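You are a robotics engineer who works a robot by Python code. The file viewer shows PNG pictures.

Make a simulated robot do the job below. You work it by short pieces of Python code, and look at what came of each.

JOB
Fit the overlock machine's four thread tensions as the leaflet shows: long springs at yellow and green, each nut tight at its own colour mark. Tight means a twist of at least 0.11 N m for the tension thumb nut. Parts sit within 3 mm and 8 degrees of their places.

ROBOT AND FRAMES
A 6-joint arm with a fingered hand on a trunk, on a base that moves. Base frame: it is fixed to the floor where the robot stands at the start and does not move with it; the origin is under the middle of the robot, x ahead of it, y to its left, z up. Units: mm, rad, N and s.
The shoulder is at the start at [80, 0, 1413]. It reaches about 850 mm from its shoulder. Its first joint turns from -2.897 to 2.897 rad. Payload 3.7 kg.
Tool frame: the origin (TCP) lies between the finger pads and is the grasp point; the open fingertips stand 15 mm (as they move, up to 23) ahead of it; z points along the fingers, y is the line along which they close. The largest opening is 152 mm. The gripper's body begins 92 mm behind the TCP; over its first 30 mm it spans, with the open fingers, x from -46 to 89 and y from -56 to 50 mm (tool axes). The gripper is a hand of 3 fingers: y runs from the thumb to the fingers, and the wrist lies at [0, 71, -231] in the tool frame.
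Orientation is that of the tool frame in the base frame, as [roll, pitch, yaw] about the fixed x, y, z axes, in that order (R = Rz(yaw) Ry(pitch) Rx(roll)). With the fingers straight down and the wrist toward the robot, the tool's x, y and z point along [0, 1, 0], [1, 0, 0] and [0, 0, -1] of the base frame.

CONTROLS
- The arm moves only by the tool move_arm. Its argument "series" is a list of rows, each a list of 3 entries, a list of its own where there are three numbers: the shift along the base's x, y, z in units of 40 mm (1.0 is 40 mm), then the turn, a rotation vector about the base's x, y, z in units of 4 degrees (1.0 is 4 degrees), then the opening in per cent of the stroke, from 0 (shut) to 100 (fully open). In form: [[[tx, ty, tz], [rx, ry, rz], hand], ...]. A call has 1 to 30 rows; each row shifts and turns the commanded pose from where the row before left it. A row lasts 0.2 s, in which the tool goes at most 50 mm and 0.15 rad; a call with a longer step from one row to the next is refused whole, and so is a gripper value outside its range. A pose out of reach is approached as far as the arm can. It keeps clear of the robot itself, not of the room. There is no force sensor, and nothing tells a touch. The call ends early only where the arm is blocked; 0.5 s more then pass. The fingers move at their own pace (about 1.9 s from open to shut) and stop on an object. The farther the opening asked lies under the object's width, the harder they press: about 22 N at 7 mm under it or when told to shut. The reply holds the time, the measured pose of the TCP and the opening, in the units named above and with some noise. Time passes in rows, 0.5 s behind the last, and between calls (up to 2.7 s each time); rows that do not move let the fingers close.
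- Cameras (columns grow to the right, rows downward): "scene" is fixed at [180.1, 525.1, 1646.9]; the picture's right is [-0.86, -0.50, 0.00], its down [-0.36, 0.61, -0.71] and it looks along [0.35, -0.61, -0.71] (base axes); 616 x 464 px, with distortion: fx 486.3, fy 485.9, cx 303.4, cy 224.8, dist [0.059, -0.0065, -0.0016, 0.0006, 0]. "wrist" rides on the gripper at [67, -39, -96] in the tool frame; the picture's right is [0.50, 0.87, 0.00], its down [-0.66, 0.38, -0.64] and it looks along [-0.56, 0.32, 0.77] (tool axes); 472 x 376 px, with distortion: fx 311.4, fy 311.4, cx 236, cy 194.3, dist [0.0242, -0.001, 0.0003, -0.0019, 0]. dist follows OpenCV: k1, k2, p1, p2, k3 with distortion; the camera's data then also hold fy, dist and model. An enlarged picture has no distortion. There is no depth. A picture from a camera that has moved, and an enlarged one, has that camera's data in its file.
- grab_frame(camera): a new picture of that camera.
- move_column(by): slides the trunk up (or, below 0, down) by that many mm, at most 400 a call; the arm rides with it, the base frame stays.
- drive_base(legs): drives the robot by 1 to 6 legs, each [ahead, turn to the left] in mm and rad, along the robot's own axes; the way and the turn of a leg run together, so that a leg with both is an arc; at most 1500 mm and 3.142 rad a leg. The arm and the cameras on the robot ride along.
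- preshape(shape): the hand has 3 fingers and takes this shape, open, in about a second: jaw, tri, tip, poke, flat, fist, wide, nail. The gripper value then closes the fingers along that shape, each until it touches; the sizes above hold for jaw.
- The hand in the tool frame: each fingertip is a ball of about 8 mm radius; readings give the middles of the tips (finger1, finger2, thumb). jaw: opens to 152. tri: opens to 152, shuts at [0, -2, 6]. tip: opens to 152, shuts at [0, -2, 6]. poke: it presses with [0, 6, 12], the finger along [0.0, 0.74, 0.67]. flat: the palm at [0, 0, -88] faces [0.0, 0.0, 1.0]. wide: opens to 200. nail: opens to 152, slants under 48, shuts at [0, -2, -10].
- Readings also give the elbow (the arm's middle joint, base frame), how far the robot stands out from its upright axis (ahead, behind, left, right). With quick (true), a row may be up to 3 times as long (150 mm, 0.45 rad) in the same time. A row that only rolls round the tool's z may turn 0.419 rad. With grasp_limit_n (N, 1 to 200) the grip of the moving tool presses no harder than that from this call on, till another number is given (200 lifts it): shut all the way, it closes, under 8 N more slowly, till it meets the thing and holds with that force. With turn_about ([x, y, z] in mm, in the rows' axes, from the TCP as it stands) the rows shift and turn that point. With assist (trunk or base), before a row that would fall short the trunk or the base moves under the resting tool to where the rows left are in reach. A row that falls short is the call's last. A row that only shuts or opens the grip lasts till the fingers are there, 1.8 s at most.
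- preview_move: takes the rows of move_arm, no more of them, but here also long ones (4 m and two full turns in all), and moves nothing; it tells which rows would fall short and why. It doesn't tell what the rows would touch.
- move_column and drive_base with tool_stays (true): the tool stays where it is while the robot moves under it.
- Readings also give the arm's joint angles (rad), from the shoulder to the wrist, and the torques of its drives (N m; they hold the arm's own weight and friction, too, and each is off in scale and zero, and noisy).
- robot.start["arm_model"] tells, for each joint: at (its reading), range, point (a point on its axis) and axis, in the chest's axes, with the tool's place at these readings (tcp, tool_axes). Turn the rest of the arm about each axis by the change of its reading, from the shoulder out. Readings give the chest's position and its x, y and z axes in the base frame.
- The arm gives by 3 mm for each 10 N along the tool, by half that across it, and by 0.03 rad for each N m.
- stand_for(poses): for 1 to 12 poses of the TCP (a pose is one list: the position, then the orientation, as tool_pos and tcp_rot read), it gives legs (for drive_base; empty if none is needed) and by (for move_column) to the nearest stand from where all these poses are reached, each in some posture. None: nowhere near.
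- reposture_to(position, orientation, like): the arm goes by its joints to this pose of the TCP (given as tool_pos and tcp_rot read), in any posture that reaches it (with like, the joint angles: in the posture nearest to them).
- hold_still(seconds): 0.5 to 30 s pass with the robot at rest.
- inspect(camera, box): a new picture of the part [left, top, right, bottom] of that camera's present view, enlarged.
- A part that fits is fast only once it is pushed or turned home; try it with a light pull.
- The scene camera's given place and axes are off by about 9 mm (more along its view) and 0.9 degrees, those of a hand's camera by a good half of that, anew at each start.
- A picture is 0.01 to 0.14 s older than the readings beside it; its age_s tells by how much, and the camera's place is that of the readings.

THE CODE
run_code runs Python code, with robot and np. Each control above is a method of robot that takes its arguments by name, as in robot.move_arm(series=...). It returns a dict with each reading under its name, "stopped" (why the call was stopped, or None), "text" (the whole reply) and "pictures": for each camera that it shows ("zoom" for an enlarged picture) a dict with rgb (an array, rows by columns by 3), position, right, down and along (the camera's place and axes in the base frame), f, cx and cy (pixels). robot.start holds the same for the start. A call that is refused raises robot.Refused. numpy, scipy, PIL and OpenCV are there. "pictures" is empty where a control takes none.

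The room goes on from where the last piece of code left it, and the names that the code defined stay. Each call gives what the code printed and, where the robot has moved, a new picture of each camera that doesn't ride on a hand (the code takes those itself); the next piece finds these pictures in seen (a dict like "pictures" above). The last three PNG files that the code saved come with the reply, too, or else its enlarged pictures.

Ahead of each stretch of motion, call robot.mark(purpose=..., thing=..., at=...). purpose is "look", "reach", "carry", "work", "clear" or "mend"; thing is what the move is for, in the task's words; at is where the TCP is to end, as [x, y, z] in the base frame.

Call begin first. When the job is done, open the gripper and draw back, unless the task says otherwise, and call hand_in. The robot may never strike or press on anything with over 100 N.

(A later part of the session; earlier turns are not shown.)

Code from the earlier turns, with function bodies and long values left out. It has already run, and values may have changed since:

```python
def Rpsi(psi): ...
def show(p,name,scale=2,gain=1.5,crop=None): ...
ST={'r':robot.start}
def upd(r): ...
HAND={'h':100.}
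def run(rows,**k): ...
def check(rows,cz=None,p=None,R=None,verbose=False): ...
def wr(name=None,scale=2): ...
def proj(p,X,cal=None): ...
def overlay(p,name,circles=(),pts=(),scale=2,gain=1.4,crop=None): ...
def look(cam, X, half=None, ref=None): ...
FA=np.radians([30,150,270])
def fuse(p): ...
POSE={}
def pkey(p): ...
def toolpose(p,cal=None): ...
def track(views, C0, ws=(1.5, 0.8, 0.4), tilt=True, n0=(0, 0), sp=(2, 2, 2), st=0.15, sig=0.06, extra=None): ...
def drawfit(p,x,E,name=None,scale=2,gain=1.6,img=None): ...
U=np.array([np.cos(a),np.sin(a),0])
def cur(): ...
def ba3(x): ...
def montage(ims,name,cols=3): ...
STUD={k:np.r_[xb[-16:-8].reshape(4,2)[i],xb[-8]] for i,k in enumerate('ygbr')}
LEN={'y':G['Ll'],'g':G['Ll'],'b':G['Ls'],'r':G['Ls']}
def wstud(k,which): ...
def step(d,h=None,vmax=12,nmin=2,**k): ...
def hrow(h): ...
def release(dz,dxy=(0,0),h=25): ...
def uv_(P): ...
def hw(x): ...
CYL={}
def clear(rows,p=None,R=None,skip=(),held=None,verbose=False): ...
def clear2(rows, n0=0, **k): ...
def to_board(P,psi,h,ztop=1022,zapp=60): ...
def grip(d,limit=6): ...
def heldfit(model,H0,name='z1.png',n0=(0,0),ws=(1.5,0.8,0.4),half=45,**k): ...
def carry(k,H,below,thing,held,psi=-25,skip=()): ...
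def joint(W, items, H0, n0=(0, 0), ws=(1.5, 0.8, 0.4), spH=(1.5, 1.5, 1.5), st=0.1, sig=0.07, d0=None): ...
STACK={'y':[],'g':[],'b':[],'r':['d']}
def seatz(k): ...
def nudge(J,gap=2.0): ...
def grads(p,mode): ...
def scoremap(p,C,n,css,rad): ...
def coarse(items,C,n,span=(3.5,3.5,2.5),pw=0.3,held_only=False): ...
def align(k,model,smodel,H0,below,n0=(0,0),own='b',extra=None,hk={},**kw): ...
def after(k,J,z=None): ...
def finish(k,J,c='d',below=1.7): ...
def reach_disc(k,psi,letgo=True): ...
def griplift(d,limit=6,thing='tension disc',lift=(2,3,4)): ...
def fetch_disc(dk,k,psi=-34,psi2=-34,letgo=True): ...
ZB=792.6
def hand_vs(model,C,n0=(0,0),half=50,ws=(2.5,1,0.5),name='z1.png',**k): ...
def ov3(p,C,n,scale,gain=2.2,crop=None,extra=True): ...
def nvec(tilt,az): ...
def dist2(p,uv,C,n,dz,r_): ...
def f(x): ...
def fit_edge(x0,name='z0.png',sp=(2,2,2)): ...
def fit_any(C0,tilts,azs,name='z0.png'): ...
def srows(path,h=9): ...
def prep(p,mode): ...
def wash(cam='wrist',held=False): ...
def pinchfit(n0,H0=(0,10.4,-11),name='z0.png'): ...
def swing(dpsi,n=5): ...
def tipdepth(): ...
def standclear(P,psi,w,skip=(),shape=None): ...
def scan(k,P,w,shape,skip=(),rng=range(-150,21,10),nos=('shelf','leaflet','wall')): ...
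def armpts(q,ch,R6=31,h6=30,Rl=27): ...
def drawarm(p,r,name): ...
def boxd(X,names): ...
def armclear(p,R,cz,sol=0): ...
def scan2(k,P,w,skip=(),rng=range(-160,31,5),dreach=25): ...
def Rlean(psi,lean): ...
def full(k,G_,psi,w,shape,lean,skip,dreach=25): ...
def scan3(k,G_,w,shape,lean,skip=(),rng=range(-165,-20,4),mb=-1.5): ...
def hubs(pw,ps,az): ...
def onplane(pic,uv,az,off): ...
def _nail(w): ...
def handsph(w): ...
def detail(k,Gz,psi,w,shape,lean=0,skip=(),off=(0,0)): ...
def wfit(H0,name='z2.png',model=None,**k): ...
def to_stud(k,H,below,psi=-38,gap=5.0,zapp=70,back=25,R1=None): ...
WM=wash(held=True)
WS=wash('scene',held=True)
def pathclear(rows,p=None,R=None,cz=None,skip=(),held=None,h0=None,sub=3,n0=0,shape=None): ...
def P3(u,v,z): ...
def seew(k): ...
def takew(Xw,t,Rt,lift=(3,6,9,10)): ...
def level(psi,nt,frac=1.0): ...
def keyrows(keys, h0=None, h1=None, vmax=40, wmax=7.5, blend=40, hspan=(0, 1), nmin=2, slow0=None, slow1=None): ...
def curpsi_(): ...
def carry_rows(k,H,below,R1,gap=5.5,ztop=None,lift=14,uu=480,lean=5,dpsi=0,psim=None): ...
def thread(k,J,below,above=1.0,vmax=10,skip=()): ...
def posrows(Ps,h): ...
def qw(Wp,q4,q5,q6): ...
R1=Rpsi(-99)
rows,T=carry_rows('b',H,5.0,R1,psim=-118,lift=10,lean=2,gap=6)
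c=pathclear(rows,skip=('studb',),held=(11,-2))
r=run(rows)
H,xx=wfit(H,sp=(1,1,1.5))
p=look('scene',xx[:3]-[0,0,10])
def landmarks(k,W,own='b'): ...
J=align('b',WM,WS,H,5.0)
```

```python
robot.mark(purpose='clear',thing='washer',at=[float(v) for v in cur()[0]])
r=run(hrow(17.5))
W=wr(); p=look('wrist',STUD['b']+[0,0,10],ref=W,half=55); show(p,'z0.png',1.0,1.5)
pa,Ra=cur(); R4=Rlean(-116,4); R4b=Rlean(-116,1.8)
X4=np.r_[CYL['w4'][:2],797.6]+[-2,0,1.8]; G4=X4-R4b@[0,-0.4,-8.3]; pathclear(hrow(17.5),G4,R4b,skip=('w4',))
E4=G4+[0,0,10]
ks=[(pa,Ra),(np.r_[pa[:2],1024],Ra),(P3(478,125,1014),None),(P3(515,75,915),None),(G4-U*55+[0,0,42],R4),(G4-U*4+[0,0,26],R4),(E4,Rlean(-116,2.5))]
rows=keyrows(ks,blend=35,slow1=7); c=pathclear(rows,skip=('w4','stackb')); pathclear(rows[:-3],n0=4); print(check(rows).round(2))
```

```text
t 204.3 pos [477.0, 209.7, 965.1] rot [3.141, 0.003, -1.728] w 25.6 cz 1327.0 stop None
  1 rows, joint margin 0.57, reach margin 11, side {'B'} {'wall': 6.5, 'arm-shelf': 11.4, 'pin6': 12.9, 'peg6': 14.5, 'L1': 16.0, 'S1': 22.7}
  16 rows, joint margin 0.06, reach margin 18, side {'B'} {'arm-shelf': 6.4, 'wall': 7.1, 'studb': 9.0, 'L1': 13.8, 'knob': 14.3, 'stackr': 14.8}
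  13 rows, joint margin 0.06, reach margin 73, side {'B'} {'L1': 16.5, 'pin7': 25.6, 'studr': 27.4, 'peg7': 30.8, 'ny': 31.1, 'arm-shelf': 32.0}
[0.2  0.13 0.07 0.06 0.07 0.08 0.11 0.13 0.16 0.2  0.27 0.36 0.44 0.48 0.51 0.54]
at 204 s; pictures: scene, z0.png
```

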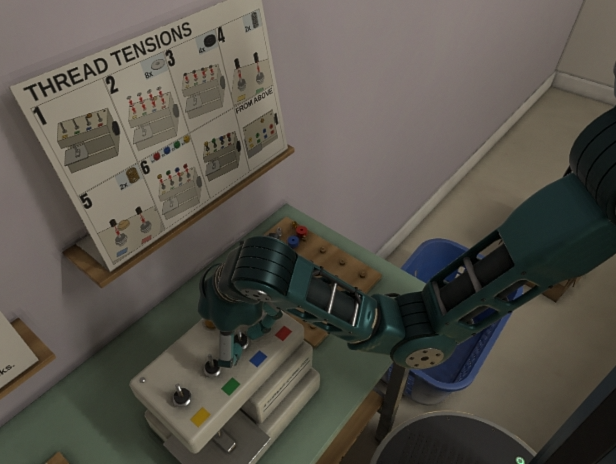

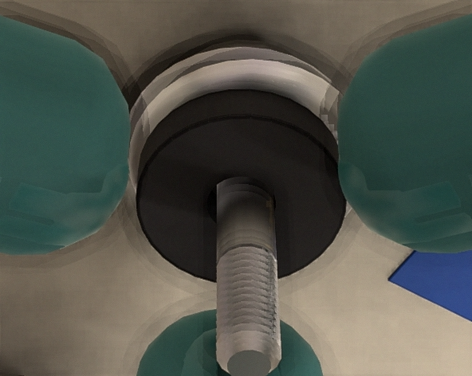

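```python
robot.mark(purpose='reach',thing='washer',at=[float(v) for v in G4])
r=run(rows); print(r['joint angles']); W,t,Rt,Xw=seew('w4')
```

```text
t 208.0 pos [660.2, -20.6, 801.1] rot [-3.098, 0.005, -2.029] w 25.5 cz 1327.0 stop None
[-0.028, 0.724, 0.0, 0.724, -0.442, -0.815, -2.456]
washer in tool [-1.04  0.11  1.14] [(72, 72), (50, 47), (41, 41)] world [-1.64 -0.43  1.5 ] [0.02 0.11 0.15 0.   0.  ] TCP [660.75 -21.49 800.24]
at 208 s; pictures: scene, z1.png, z2.png
```

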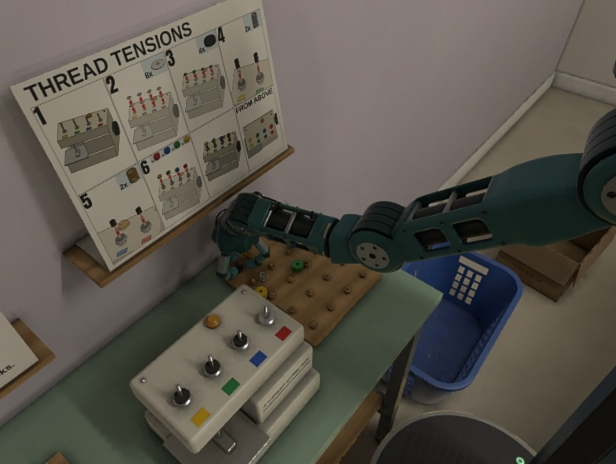

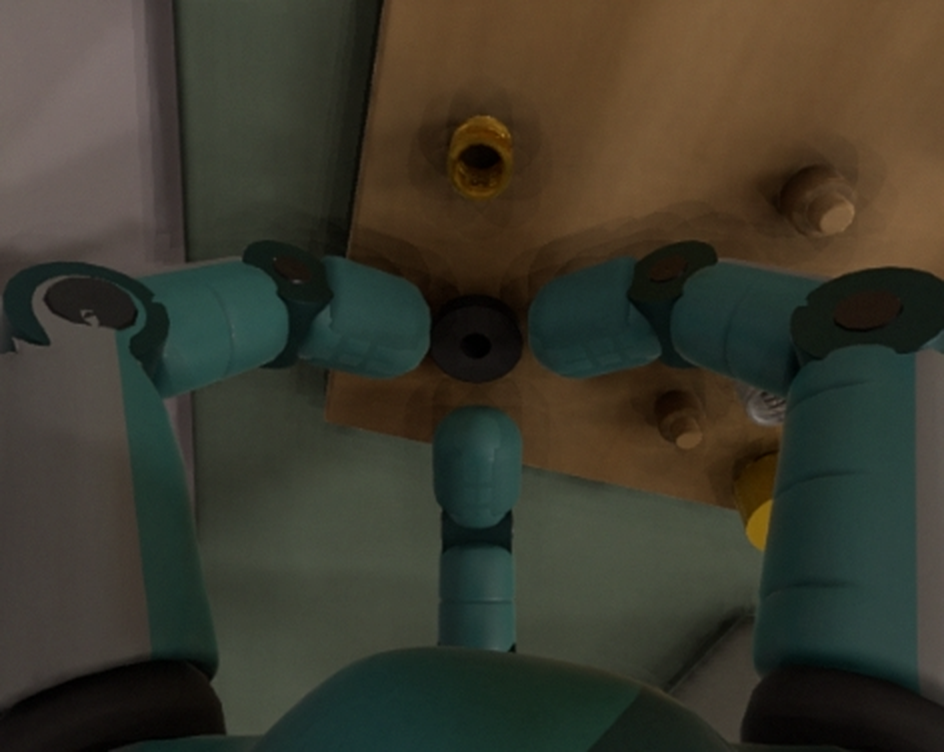

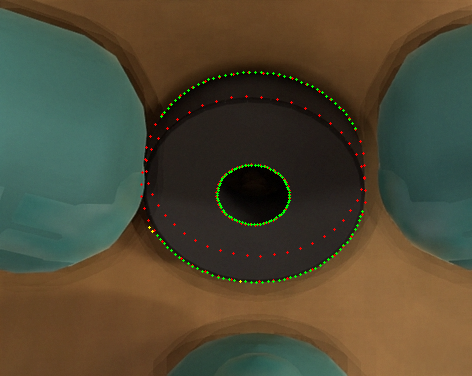

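```python
Rg=Rlean(-116,1.3); Pg=Xw-Rg@[0,-0.3,-8.5]
rows=keyrows([(t,Rt),(Pg,Rg)],slow0=5,slow1=4,vmax=6); c=pathclear(rows,t,Rt,skip=('w4',)); assert c['m']>4 and c['reach']>5
r=run(rows+hrow(17.5)+hrow(0)*4,grasp_limit_n=5); print(r['fingertips']); H,xx=wfit([0,-0.3,-8.5],tilt=False)
assert 15.5<r['gripper_width']<20.5 and H[2]<-7.0
robot.mark(purpose='carry',thing='washer',at=[float(v) for v in np.r_[STUD['r'][:2],964.5]])
r=run([[[0,0,z/40],[0,0,0],0] for z in (3,5,4)],grasp_limit_n=4); print(r['fingertips'])
H,xx=wfit(H,sp=(1,1,1.5))
```

```text
2 rows, joint margin 0.55, reach margin 9, side {'B'} {'wall': 5.6, 'arm-shelf': 9.2, 'pin6': 13.0, 'peg6': 14.7, 'L1': 16.7, 'arm-leaflet': 20.7}
t 210.2 pos [660.3, -19.4, 792.1] rot [-3.117, 0.006, -2.018] w 17.5 cz 1327.0 stop None
[[14.2, 8.9, -9.4], [-14.2, 8.4, -10.1], [-0.1, -15.9, -11.2]]
washer in tool [ 1.04 -0.03 -7.6 ] tilt [-0.  0.] [(72, 72), (21, 20), (25, 25)] world [659.63 -20.7  799.32] TCP [660.24 -19.78 791.73]
t 211.2 pos [660.9, -19.4, 804.3] rot [-3.117, 0.006, -2.018] w 17.1 cz 1327.0 stop None
[[14.2, 8.9, -9.4], [-14.2, 8.4, -10.1], [-0.3, -15.7, -9.8]]
washer in tool [ 0.85 -0.15 -6.81] tilt [ 0.37 -1.25] [(72, 70), (25, 25), (23, 13)] world [660.7  -20.47 810.53] TCP [661.1  -19.67 803.73]
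at 211 s; pictures: scene, z2.png
```

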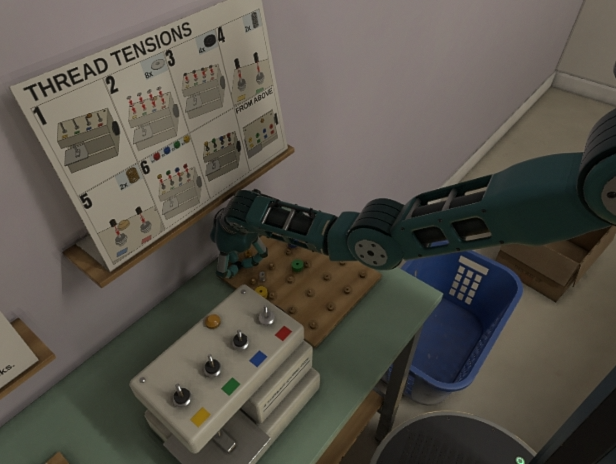

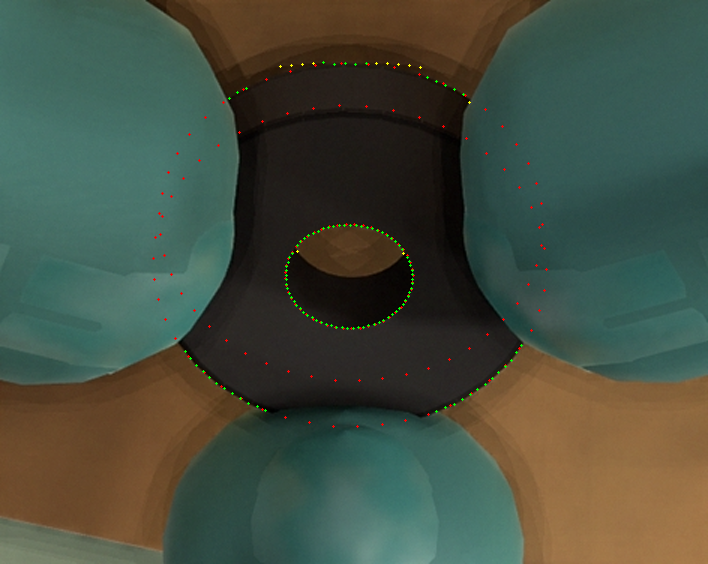

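```python
CYL.pop('w4')
R1=Rlean(-97,1)
rows,T=carry_rows('r',H,5.0,R1,psim=-108,lift=18,lean=6,gap=6); c=pathclear(rows,skip=('studr',),held=(11,-2)); print(check(rows).round(2)); assert c['m']>4.5 and c['lim']>0.03 and c['side']=={'B'}
r=run(rows); print(r['fingertips'],r['joint angles']); assert 14<r['gripper_width']<20
J=align('r',WM,WS,H+[0,0,1],5.0)
```

```text
13 rows, joint margin 0.08, reach margin 23, side {'B'} {'arm-shelf': 5.0, 'wall': 8.8, 'L1': 18.5, 'arm-leaflet': 22.3, 'pin6': 22.9, 'peg6': 24.9}
[0.5  0.46 0.39 0.28 0.19 0.13 0.1  0.08 0.08 0.1  0.08 0.08 0.12]
t 214.3 pos [464.9, 151.8, 996.0] rot [-3.126, 0.004, -1.698] w 16.9 cz 1327.0 stop None
[[14.2, 8.9, -9.4], [-14.2, 8.4, -10.1], [-0.2, -15.5, -10.6]] [-0.473, 0.422, 0.0, 2.114, -0.398, -1.89, -2.793]
 held [ 0.5 -0.1 -5.8] tilt [-0.35 -1.89] coarse [0.7  0.28 0.16] pose fix [ 0.78  0.1   0.49 -1.97 -0.02  2.  ] 
  [('wh', 61, 47), ('wh', 23, 23), ('wh', 25, 25), ('sh', 24, 13), ('sh', 7, 6), ('sh', 5, 5), ('wb', 17, 17), ('wt', 20, 17), ('wb', 19, 17), ('wt', 21, 17), ('wb', 22, 22), ('wt', 13, 6), ('wb', 13, 11)] 
  to tip [ 0.98 -1.02 -3.04] quality 0.67
at 214 s; pictures: scene, z0.png
```

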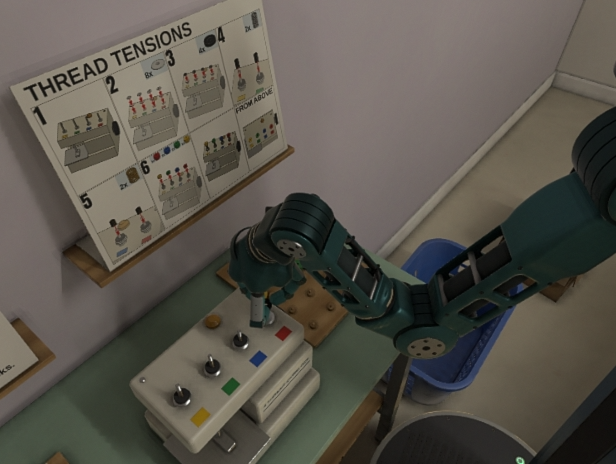

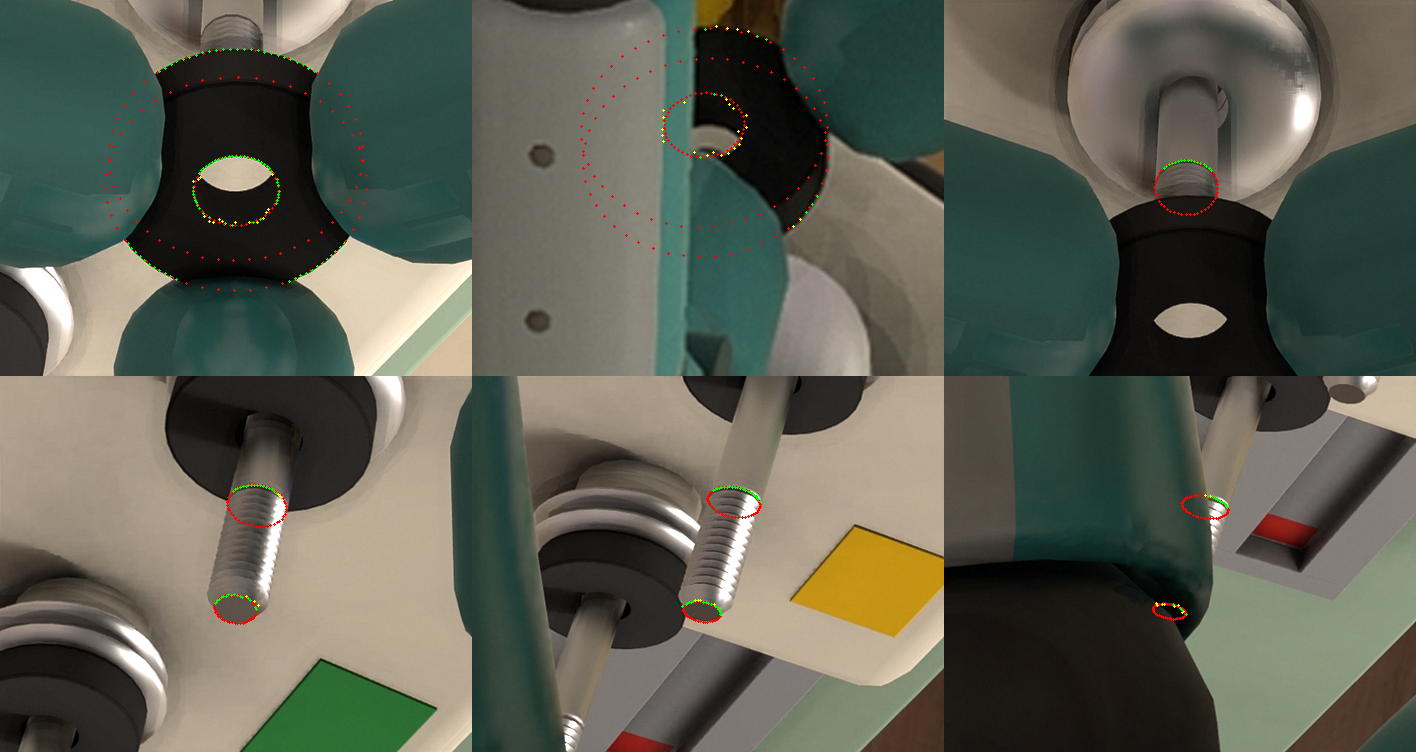

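```python
J2=align('r',WM,[],J['H'],5.0) if False else None
def alignw(k,model,H0,below,n0=(0,0),own='b',smodel=None,hk={},extra=None,**kw):
    W=wr(); POSE[pkey(W)]=fuse(W); t,Rt=toolpose(W)
    HP=look('wrist',t+Rt@H0,ref=W,half=45)
    xh,E,info,sd=track([(HP,model)],t+Rt@H0,n0=n0,**hk)
    items=[(HP,model,None)]+([(look('scene',xh[:3]-[0,0,10]),smodel,None)] if smodel else [])+landmarks(k,W,own)+(extra(W) if extra else [])
    d0=coarse(items,xh[:3],[xh[3],xh[4],1])
    J=joint(W,items,Rt.T@(xh[:3]-t),xh[3:],d0=d0,ws=(0.8,0.5,0.35),**kw)
    montage(J['ims'],'z0.png',3); J['off']=STUD[k]+[0,0,LEN[k]]-(J['C']-J['n']*below)
    q=lambda f:sum(i[2] for i in J['info'] if f(i[0]))/max(1,sum(i[1] for i in J['info'] if f(i[0])))
    J['q']=min(q(lambda s:s=='wh'),q(lambda s:s[0]=='w' and s!='wh'))
    print(' held',J['H'],'tilt',np.degrees(J['n'][:2]),'coarse',d0,'pose fix',J['d'],'\n ',J['info'],'\n  to tip',J['off'],'quality',round(J['q'],2)); return J
J2=alignw('r',WM,J['H'],5.0); assert np.linalg.norm((J2['off']-J['off'])[:2])<0.7
J2['off']=0.5*(J2['off']+J['off'])
finish('r',J2,'w',5.0); print(ST['r']['fingertips'])
```

```text
held [ 0.56 -0.16 -5.93] tilt [-0.32 -1.65] coarse [0.56 0.42 0.02] pose fix [ 0.8   0.06  0.55 -2.11  0.24  2.02] 
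  [('wh', 64, 50), ('wh', 23, 23), ('wh', 25, 25), ('wb', 17, 17), ('wt', 20, 18), ('wb', 19, 17), ('wt', 21, 19), ('wb', 22, 22), ('wt', 8, 4), ('wb', 13, 13)] 
  to tip [ 0.92 -0.89 -3.23] quality 0.88
 lower by -31.7 ends 1.0 over the seat
  9 rows, joint margin 0.12, reach margin 232, side {'B'} {'stackb': 14.1, 'head': 14.1, 'studb': 20.2, 'knob': 39.2, 'body': 53.6, 'studg': 61.4}
t 216.6 pos [466.2, 150.0, 965.1] rot [-3.126, 0.006, -1.698] w 16.7 cz 1327.0 stop None
 TCP [466.41 148.92 965.23] w 16.7
[[14.2, 8.9, -9.4], [-14.2, 8.4, -10.1], [-0.2, -15.5, -10.6]]
at 217 s; pictures: scene, z0.png, z1.png
```

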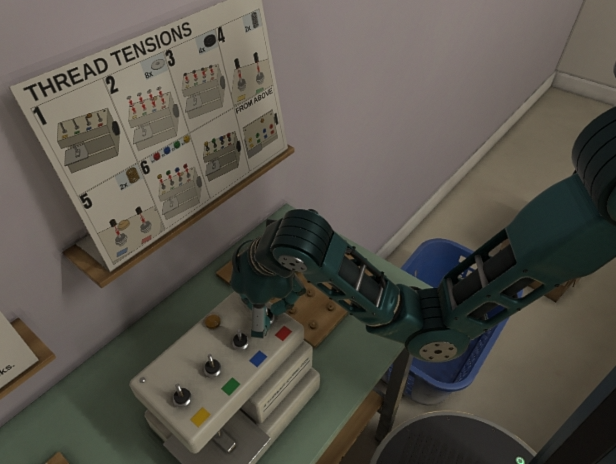

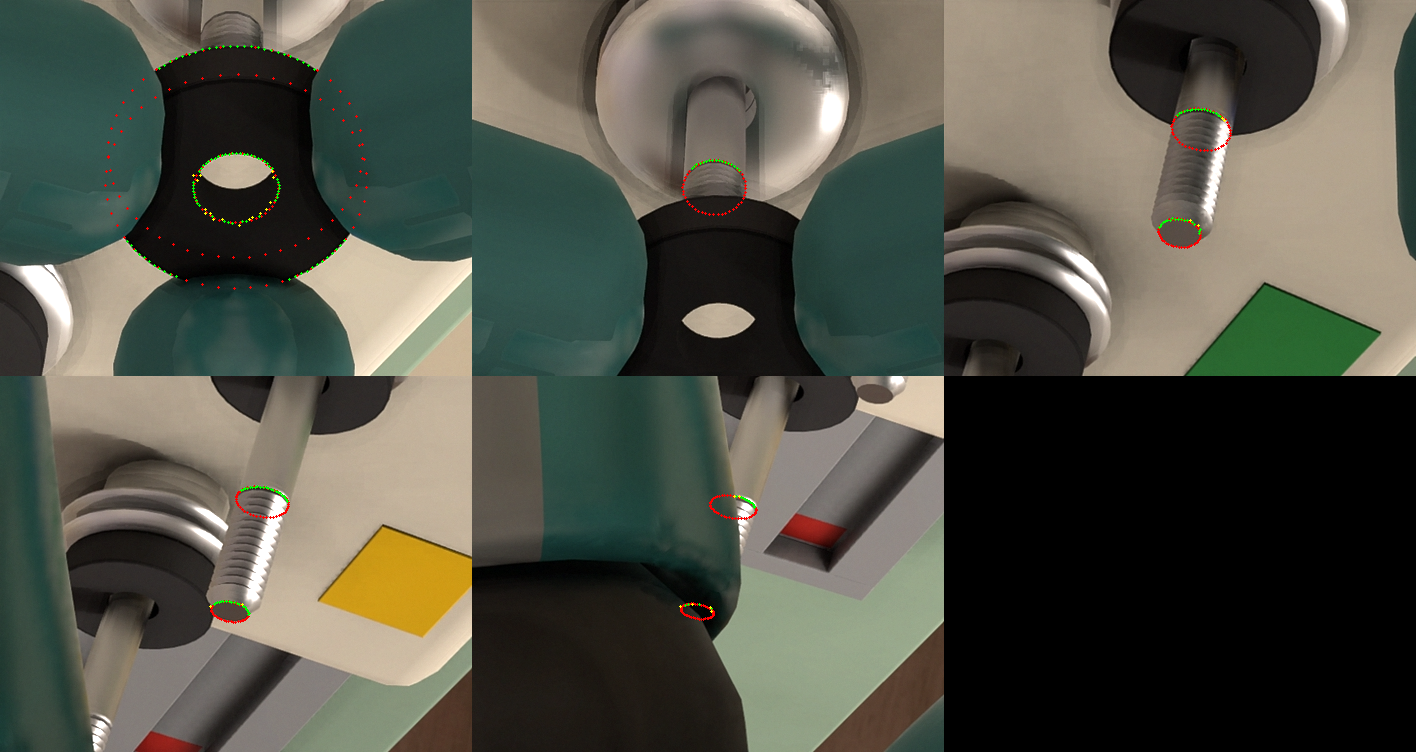

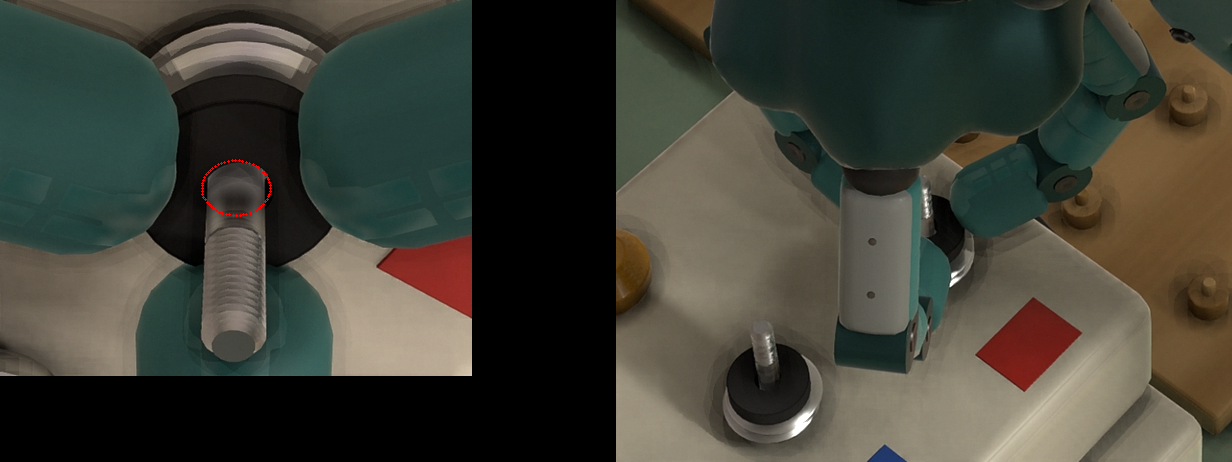

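```python
robot.mark(purpose='clear',thing='washer',at=[float(v) for v in cur()[0]])
r=run(hrow(17.5))
W=wr(); p=look('wrist',STUD['r']+[0,0,10],ref=W,half=55); show(p,'z0.png',1.0,1.5)
pa,Ra=cur(); RL=Rpsi(-105); stage=P3(505,75,925)
ks=[(pa,Ra),(np.r_[pa[:2],1018],Ra),(P3(478,110,1000),Rlean(-102,2)),(stage,RL)]
rows=keyrows(ks,blend=35); c=pathclear(rows,skip=('stackr',)); assert c['m']>7 and c['lim']>0.02
c=pathclear(hrow(100),stage,RL,shape='jaw'); assert c['m']>10
robot.mark(purpose='reach',thing='long spring',at=[float(v) for v in np.r_[CYL['L1'][:2],814]])
run(rows); r=upd(robot.preshape(shape='jaw')); HAND['h']=100; print(r['fingertips'])
W=wr('z1.png')
```

```text
t 217.5 pos [466.3, 150.0, 965.2] rot [-3.126, 0.006, -1.698] w 24.1 cz 1327.0 stop None
  9 rows, joint margin 0.05, reach margin 207, side {'B'} {'studr': 8.8, 'stackb': 17.0, 'head': 19.0, 'studb': 19.9, 'knob': 41.4, 'body': 58.5}
  1 rows, joint margin 0.06, reach margin 207, side {'B'} {'wheel': 15.0, 'head': 22.3, 'body': 26.7, 'stackr': 50.7, 'studr': 61.0, 'shelf': 63.1}
t 219.8 pos [509.1, -19.8, 924.7] rot [3.14, -0.001, -1.828] w 25.0 cz 1327.0 stop None
t 220.7 pos [509.3, -19.8, 924.6] rot [-3.141, -0.004, -1.828] w 144.1 cz 1327.0 stop None
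[[71.2, 41.0, 7.1], [-71.2, 40.5, 7.0], [-0.3, -82.9, 7.1]]
at 221 s; pictures: scene, z0.png, z1.png
```

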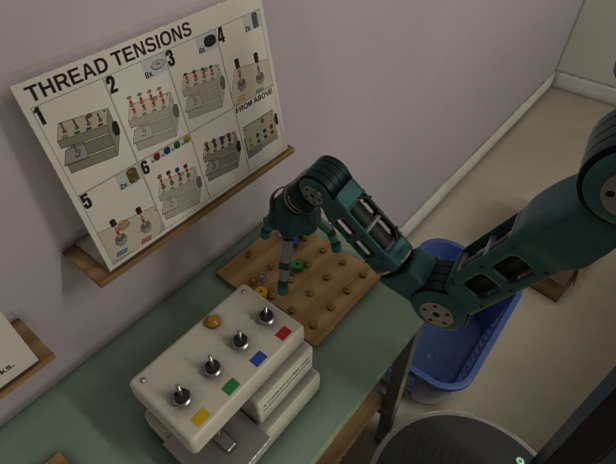

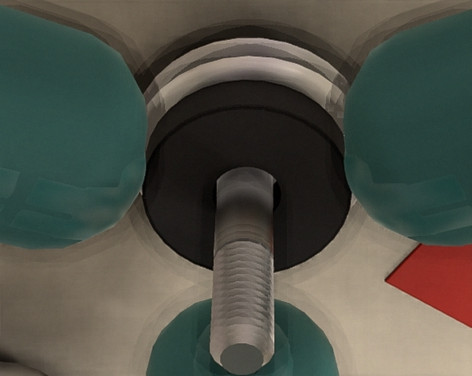

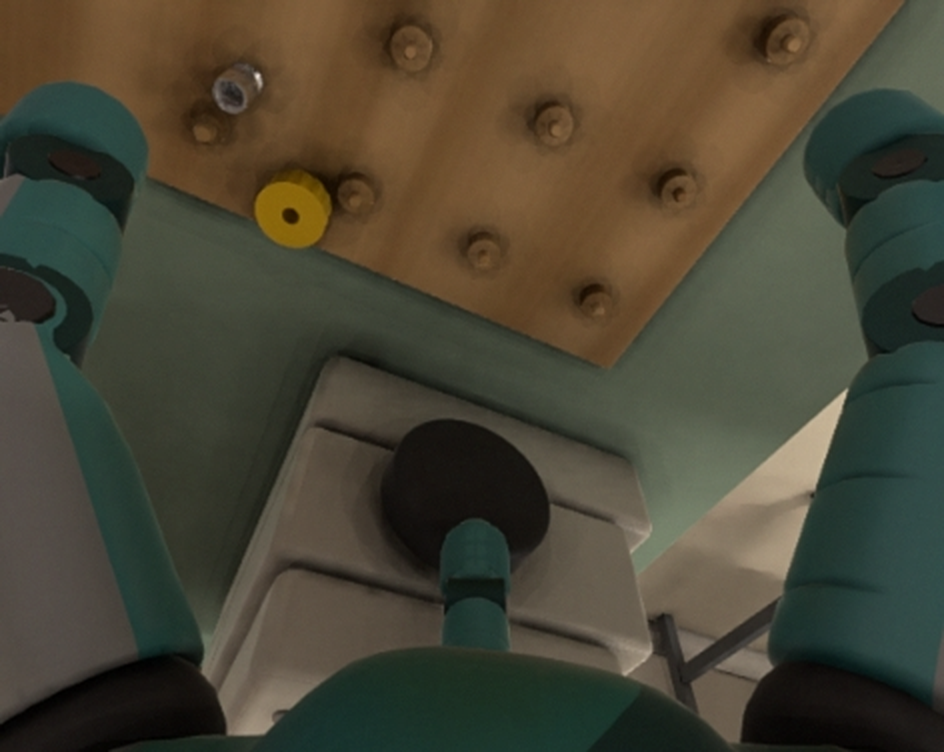

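```python
pa,Ra=cur(); XL=np.r_[CYL['L1'][:2],813.6]+[-1.7,0,1.5]; EL1=XL+[0,0,19]
rows=keyrows([(pa,Ra),(EL1+[0,0,45],RL),(EL1,RL)],h0=13,vmax=18,blend=35,slow0=8,slow1=6)
for r_ in rows: r_[2]=13.
c=pathclear(rows); assert c['m']>2 and len(rows)>=9
r=run(rows,grasp_limit_n=200); print(r['fingertips'])
W=wr('z1.png'); t,Rt=toolpose(W); p=look('wrist',XL-[0,0,8],ref=W,half=50); overlay(p,'z2.png',[(XL,6),(XL-[0,0,21],6)],scale=1.5)
ps=look('scene',t+[0,0,15],half=55); overlay(ps,'z0.png',[(XL-[-1.7,0,1.5],6)],scale=2)
```

```text
9 rows, joint margin 0.05, reach margin 87, side {'B'} {'L1': 10.3, 'ny': 12.4, 'shelf': 12.8, 'pin7': 16.5, 'peg7': 20.9, 'pin6': 23.1}
t 223.1 pos [596.6, -22.6, 833.0] rot [3.139, -0.004, -1.837] w 24.4 cz 1327.0 stop None
[[17.0, 10.4, 7.0], [-17.3, 10.2, 6.7], [-0.4, -23.0, 5.8]]
at 223 s; pictures: scene, z1.png, z2.png, z0.png
```

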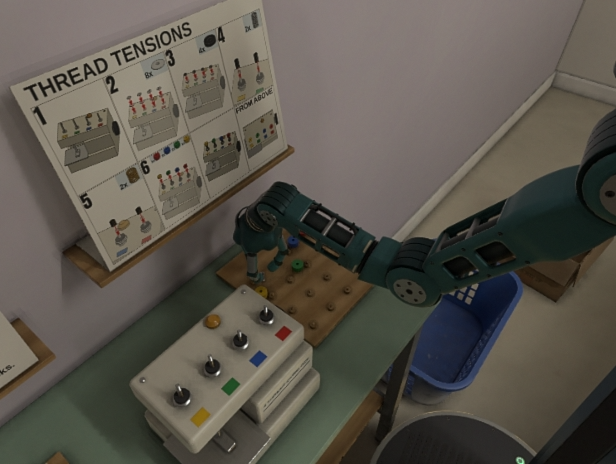

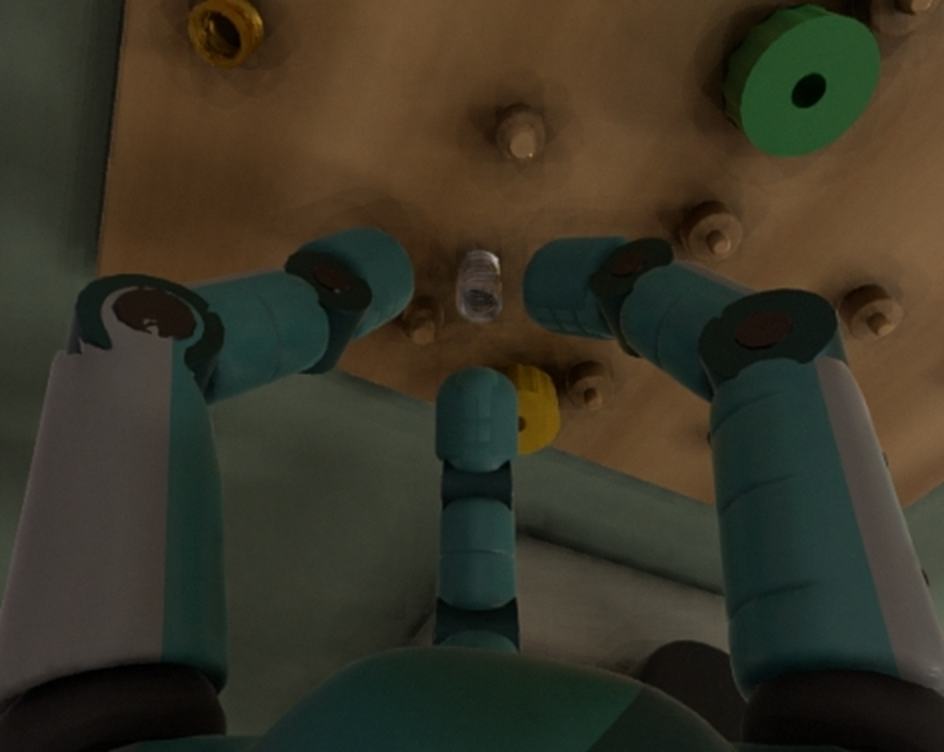

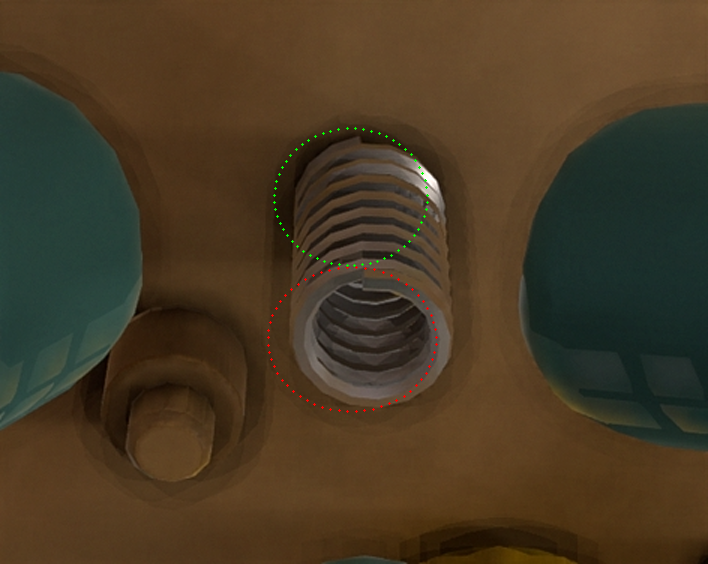

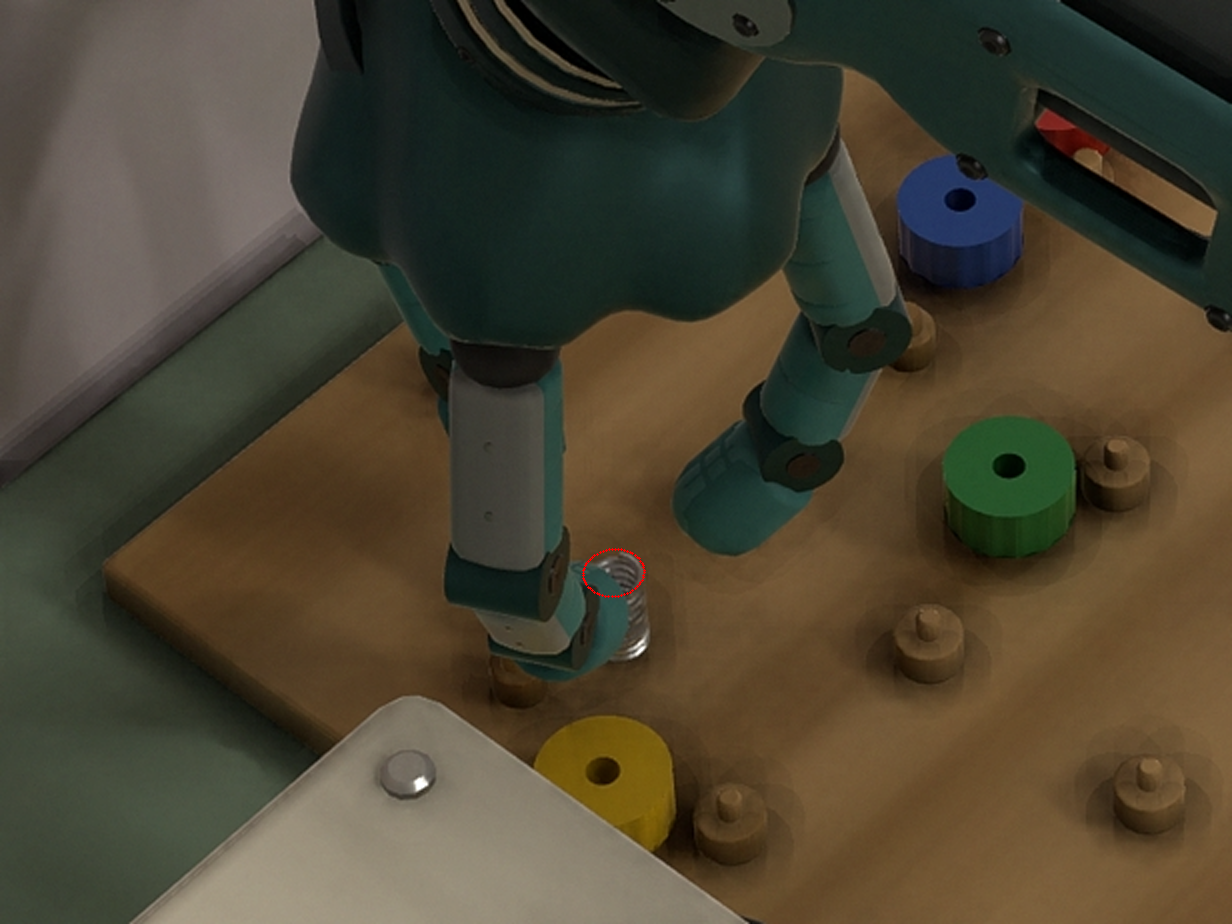

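```python
ps_=curpsi_()
for nm,az,off,pts_ in (('thumb',ps_+90,10,[(328,277),(156,313)]),('f1',ps_-30,-10,[(625,264),(765,331)])):
    print(nm,[onplane(W,np.array(q_)/2-.25,np.radians(az),off) for q_ in pts_])
print('scene f1',[onplane(ps,np.array(q_)/2-.25,np.radians(ps_-30),10) for q_ in [(802,464),(866,342)]])
def spring(Ls,cam='wrist',ro=5.7,ri=4.35):
    w=cam=='wrist'
    return [dict(id='h',dz=-0.9,r=ro,mode='rgb',arcs=[(85,276)],nf=True,step=4 if w else 8,gmin=1.5),
            dict(id='h',dz=-0.6,r=ri,mode='rgb',arcs=[(100,261)],step=5 if w else 10,wmax=0.6,gmin=1.5,nf=True),
            dict(id='h',dz=-Ls+0.8,r=ro,mode='rgb',arcs=[(-88,89)],nf=True,step=4 if w else 8,gmin=1.5)]
X0=XL+Rt@[0.8,1.1,0]
xx,E,info,sd=track([(p,spring(21))],X0,ws=(1.2,0.8,0.5),tilt=False,sp=(2,2,0.5),sig=0.15); print(xx[:3]-XL,info,Rt.T@(xx[:3]-t))
drawfit(p,xx,E,'z2.png',scale=2)
```

```text
thumb [array([37.1, 16.9]), array([56.5, 44.1])]
f1 [array([37. , 11.8]), array([51., 44.])]
scene f1 [array([34.8, 14. ]), array([48.5, 45.6])]
[-1.27 -0.34 -0.01] [(38, 12), (30, 22), (36, 26)] [-0.42  0.79 18.63]
at 223 s; pictures: z2.png
```

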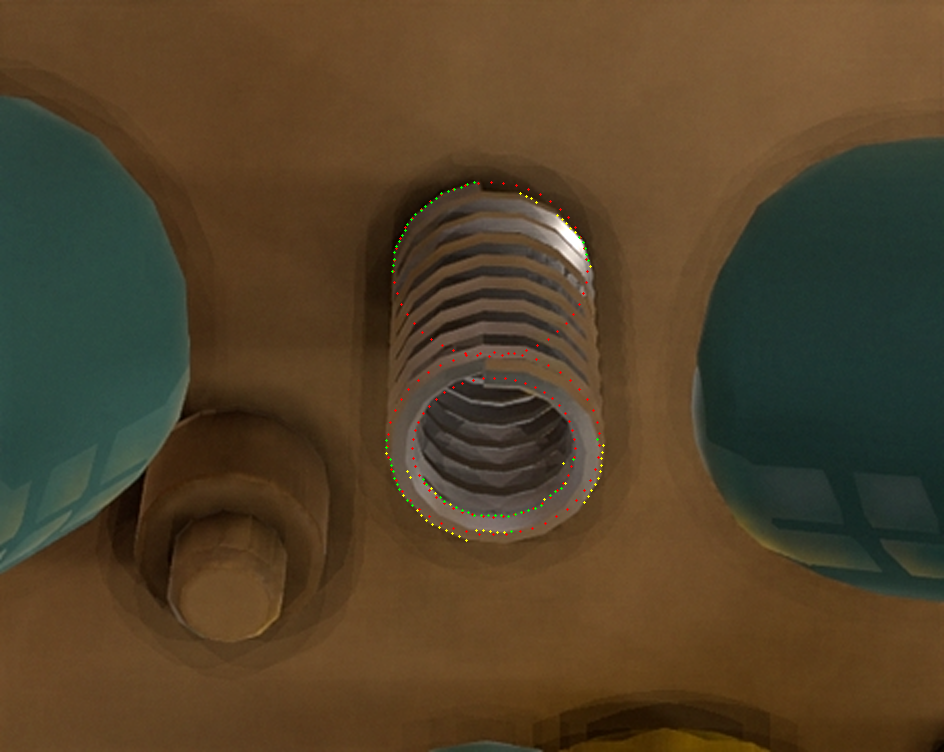

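```python
g=robot.grab_frame(camera='wrist'); print(g['time_s'],g['gripper_width'],g['fingertips'])
def _jaw(w):
    S=[]
    for a in FA:
        e=np.array([np.cos(a),np.sin(a),0]); ez=np.array([0,0,1.]); rho=w/2+8.5
        f=np.clip(1-(w-40)/110,0,1)
        tp=e*rho+ez*6; dj=e*(rho+16*f)+ez*(-13-4*(1-f)); kn=e*(47+0.22*w)+ez*-44; b=e*34+ez*-95
        S+=[(tp,9.0),(tp*2/3+dj/3,10),(tp/3+dj*2/3,10),(dj,11),((dj+kn)/2,9.5),(kn,12),((kn+b)/2,11),(e*32+ez*-108,22)]
    S+=[(np.array([0,0,-120.]),42),(np.array([80,-46,-112.]),22),(np.array([0,30,-180.]),40),(np.array([0,71,-231.]),55)]
    return np.array([s[0] for s in S]),np.array([s[1] for s in S])
for k in ('pin4','pin5','pin6','pin7'): CYL[k]=CYL[k][:2]+(3.2,806.3)
for zz_ in (11,13,15): print(zz_,detail('L1',ZB+zz_,-105,20,'jaw'))
for k,zz_ in (('L2',14),('S1',9),('S2',9)):
    for ln in (2,4,6): scan3(k,np.r_[CYL[k][:2],ZB+zz_],20,'jaw',ln,rng=range(-165,-90,4),mb=0)
for k,sk in (('ng',()),('ny',('L1',)),('nr',('S2','L2')),('nb',('S2','L2')),('nb',('S2','L2','nr','ng'))):
    scan3(k,np.r_[CYL[k][:2],ZB+13],35,'jaw',0,skip=sk+('L1',),rng=range(-185,-90,5),mb=0)
```

```text
Traceback (most recent call last):
  File "code148", line 1, in <module>
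    g=robot.grab_frame(camera='wrist'); print(g['time_s'],g['gripper_width'],g['fingertips'])
                                              ~^^^^^^^^^^
KeyError: 'time_s'
at 223 s; pictures: none, as the robot has not moved
```

```python
print(g.keys(), g.get('text'))
Wn=wr('z1.png')
def _jaw(w):
    S=[]
    for a in FA:
        e=np.array([np.cos(a),np.sin(a),0]); ez=np.array([0,0,1.]); rho=w/2+8.5
        f=np.clip(1-(w-40)/110,0,1)
        tp=e*rho+ez*6; dj=e*(rho+16*f)+ez*(-13-4*(1-f)); kn=e*(47+0.22*w)+ez*-44; b=e*34+ez*-95
        S+=[(tp,9.0),(tp*2/3+dj/3,10),(tp/3+dj*2/3,10),(dj,11),((dj+kn)/2,9.5),(kn,12),((kn+b)/2,11),(e*32+ez*-108,22)]
    S+=[(np.array([0,0,-120.]),42),(np.array([80,-46,-112.]),22),(np.array([0,30,-180.]),40),(np.array([0,71,-231.]),55)]
    return np.array([s[0] for s in S]),np.array([s[1] for s in S])
for k in ('pin4','pin5','pin6','pin7'): CYL[k]=CYL[k][:2]+(3.2,806.3)
for zz_ in (11,13,15): print(zz_,detail('L1',ZB+zz_,-105,20,'jaw'))
for k,zz_ in (('L2',14),('S1',9),('S2',9)):
    for ln in (2,4,6): scan3(k,np.r_[CYL[k][:2],ZB+zz_],20,'jaw',ln,rng=range(-165,-90,4),mb=0)
for k,sk in (('ng',()),('ny',('L1',)),('nr',('S2','L2')),('nb',('S2','L2')),('nb',('S2','L2','nr','ng'))):
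    scan3(k,np.r_[CYL[k][:2],ZB+13],35,'jaw',0,skip=sk+('L1',),rng=range(-185,-90,5),mb=0)
```

```text
dict_keys(['stopped', 'text', 'taken', 'pictures']) taken
11 ('ny:-1.7 peg7:1.1 pin7:3.0 peg6:12.5', (46, np.float64(0.26), 1409, 'B'))
13 ('ny:-0.4 peg7:1.8 pin7:3.0 peg6:13.2', (45, np.float64(0.26), 1411, 'B'))
15 ('ny:1.2 peg7:2.8 pin7:3.1 peg6:13.7', (44, np.float64(0.26), 1413, 'B'))
L2 jaw 2 -125B[3.5nr s2 cz1330] -121B[3.3nr s2 cz1332] -117B[3.4nr s2 cz1334] -113B[3.7nr s2 cz1336] -97A[7.2nr s2 cz1335]
L2 jaw 4 -137B[2.9nb s3 cz1329] -133B[3.5nr s3 cz1334] -129B[2.9nr s3 cz1337] -125B[2.6nr s3 cz1341] -121B[2.5nr s3 cz1343] -117B[2.6nr s3 cz1345] -113B[2.9nr s3 cz1346] -97A[6.4nr s3 cz1346] -93A[7.8nr s3 cz1344]
L2 jaw 6 -141B[0.6nb s5 cz1335] -137B[2.2nb s5 cz1340] -133B[2.4nr s5 cz1344] -129B[1.8nr s6 cz1348] -125B[1.5nr s6 cz1350] -121B[1.4nr s7 cz1353] -117B[1.6nr s8 cz1355] -113B[1.9nr s9 cz1356] -97A[5.5nr s9 cz1355] -93A[7.1nr s9 cz1353]
S1 jaw 2 
S1 jaw 4 -125B[26.8peg6 s3 cz1311] -121B[28.7peg6 s5 cz1316] -117B[30.6peg6 s6 cz1319] -113B[32.7peg6 s8 cz1323] -109B[34.9peg6 s7 cz1325] -105B[37.1peg6 s7 cz1327]
S1 jaw 6 -137B[21.1pin6 s3 cz1307] -133B[22.5pin6 s6 cz1312] -129B[24.1peg6 s8 cz1318] -125B[25.8peg6 s9 cz1322] -121B[27.7peg6 s9 cz1327] -117B[29.7peg6 s9 cz1330] -113B[31.9peg6 s9 cz1333] -109B[34.1peg6 s9 cz1335] -105B[36.3peg6 s9 cz1337]
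S2 jaw 2 -133B[0.1nr s7 cz1328] -129B[1.5L2 s7 cz1331] -125B[3.1L2 s7 cz1334] -121B[4.9L2 s7 cz1336] -117B[4.8nr s8 cz1337]
S2 jaw 4 -133B[0.1nr s10 cz1339] -129B[1.7nr s10 cz1342] -125B[3.4nr s11 cz1344] -121B[5.0nr s11 cz1346] -117B[4.6nr s12 cz1347]
S2 jaw 6 -129B[1.7nr s16 cz1351] -125B[3.3nr s17 cz1354] -121B[4.9nr s18 cz1355] -117B[4.4nr s19 cz1356]
ng jaw 0 -180B[0.6peg1 s52 cz1391] -175B[2.4peg1 s57 cz1399] -170B[4.3peg1 s60 cz1407] -165B[6.2peg1 s63 cz1414] -160B[8.0peg1 s66 cz1421] -155B[9.0peg2 s69 cz1427] -150B[6.8peg2 s72 cz1433] -145B[4.8peg2 s74 cz1439] -140B[2.8peg2 s75 cz1441] -135B[1.1peg2 s77 cz1441]
ny jaw 0 -185B[9.6peg3 s19 cz1325] -180B[7.8peg3 s22 cz1336] -175B[5.9peg3 s25 cz1346] -170B[4.0peg3 s29 cz1356] -165B[2.2peg3 s33 cz1365] -160B[0.4peg3 s37 cz1374]
nr jaw 0 -160B[0.2peg4 s9 cz1339]
nb jaw 0 -140B[0.0peg5 s23 cz1379]
nb jaw 0 -175B[3.3peg4 s3 cz1321] -170B[5.4peg4 s7 cz1332] -165B[7.6peg4 s12 cz1342] -160B[8.3peg5 s14 cz1351] -155B[6.2peg5 s16 cz1359] -150B[4.1peg5 s18 cz1366] -145B[2.0peg5 s21 cz1373] -140B[0.0peg5 s23 cz1379]
at 223 s; pictures: z1.png
```

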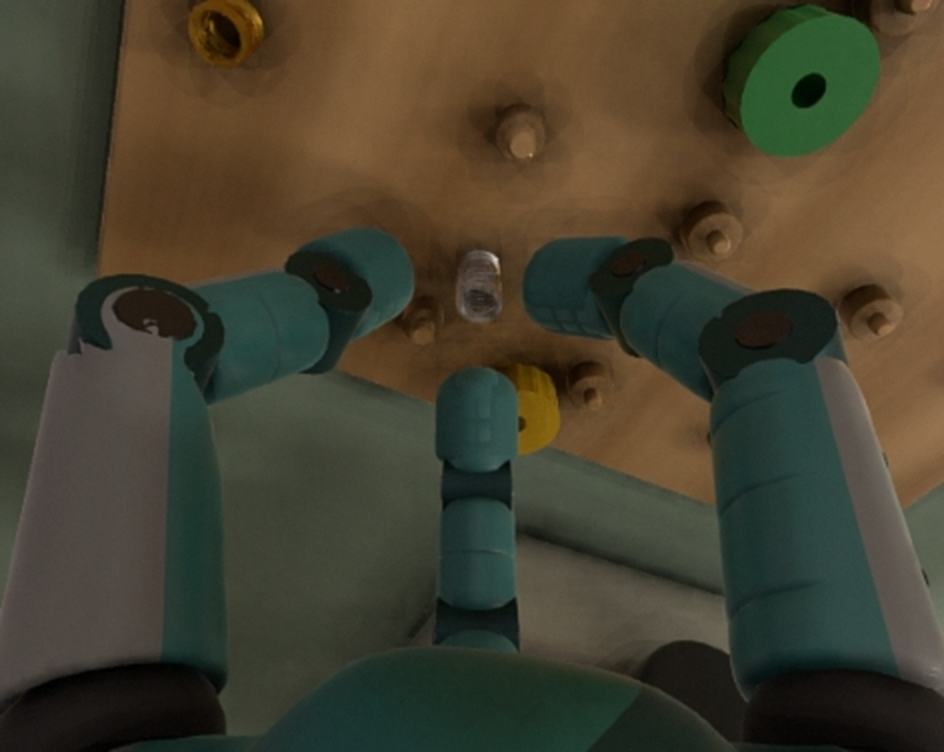

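```python
for psi in (-105,-108,-111): print(psi,detail('L1',ZB+15.5,psi,20,'jaw'))
Xs=xx[:3].copy(); Rg=Rpsi(-108)
Pg=Xs-Rg@[0,-0.5,15.5]
rows=keyrows([(t,Rt),(Pg,Rg)],h0=10.5,slow0=2,slow1=2,vmax=2); print(len(rows))
r=run(rows+hrow(10.5)); print(r['fingertips'])
def sees(X,Ls,name='z2.png',tilt=False,**k):
    W=wr(); t,Rt=toolpose(W); p=look('wrist',X-[0,0,Ls/2-2],ref=W,half=45)
    xx,E,info,sd=track([(p,spring(Ls))],X,ws=(1.2,0.8,0.5),tilt=tilt,sp=(2,2,0.5),sig=0.15,**k); print('spring',xx[:3],np.degrees(xx[3:]),info,'tool',Rt.T@(xx[:3]-t),'TCP',t)
    drawfit(p,xx,E,name,scale=1.5); return W,t,Rt,xx
W,t,Rt,xx=sees(Xs,21); show(W,'z1.png',2,1.3)
```

```text
-105 ('ny:1.5 peg7:3.1 pin7:3.2 peg6:13.8', (43, np.float64(0.26), 1413, 'B'))
-108 ('ny:2.2 pin7:2.2 peg7:2.3 peg6:14.7', (43, np.float64(0.34), 1412, 'B'))
-111 ('pin7:1.3 peg7:1.6 ny:2.9 peg6:15.6', (43, np.float64(0.43), 1410, 'B'))
2
t 224.2 pos [596.9, -22.0, 831.0] rot [-3.14, 0.001, -1.881] w 16.1 cz 1327.0 stop None
[[14.6, 7.7, 6.6], [-13.9, 7.6, 6.4], [0.3, -17.5, 5.4]]
spring [596.24 -22.01 815.2 ] [-0. -0.] [(48, 38), (21, 1), (39, 18)] tool [-0.19  0.04 15.8 ] TCP [596.2  -22.22 831.  ]
at 224 s; pictures: scene, z2.png, z1.png
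```

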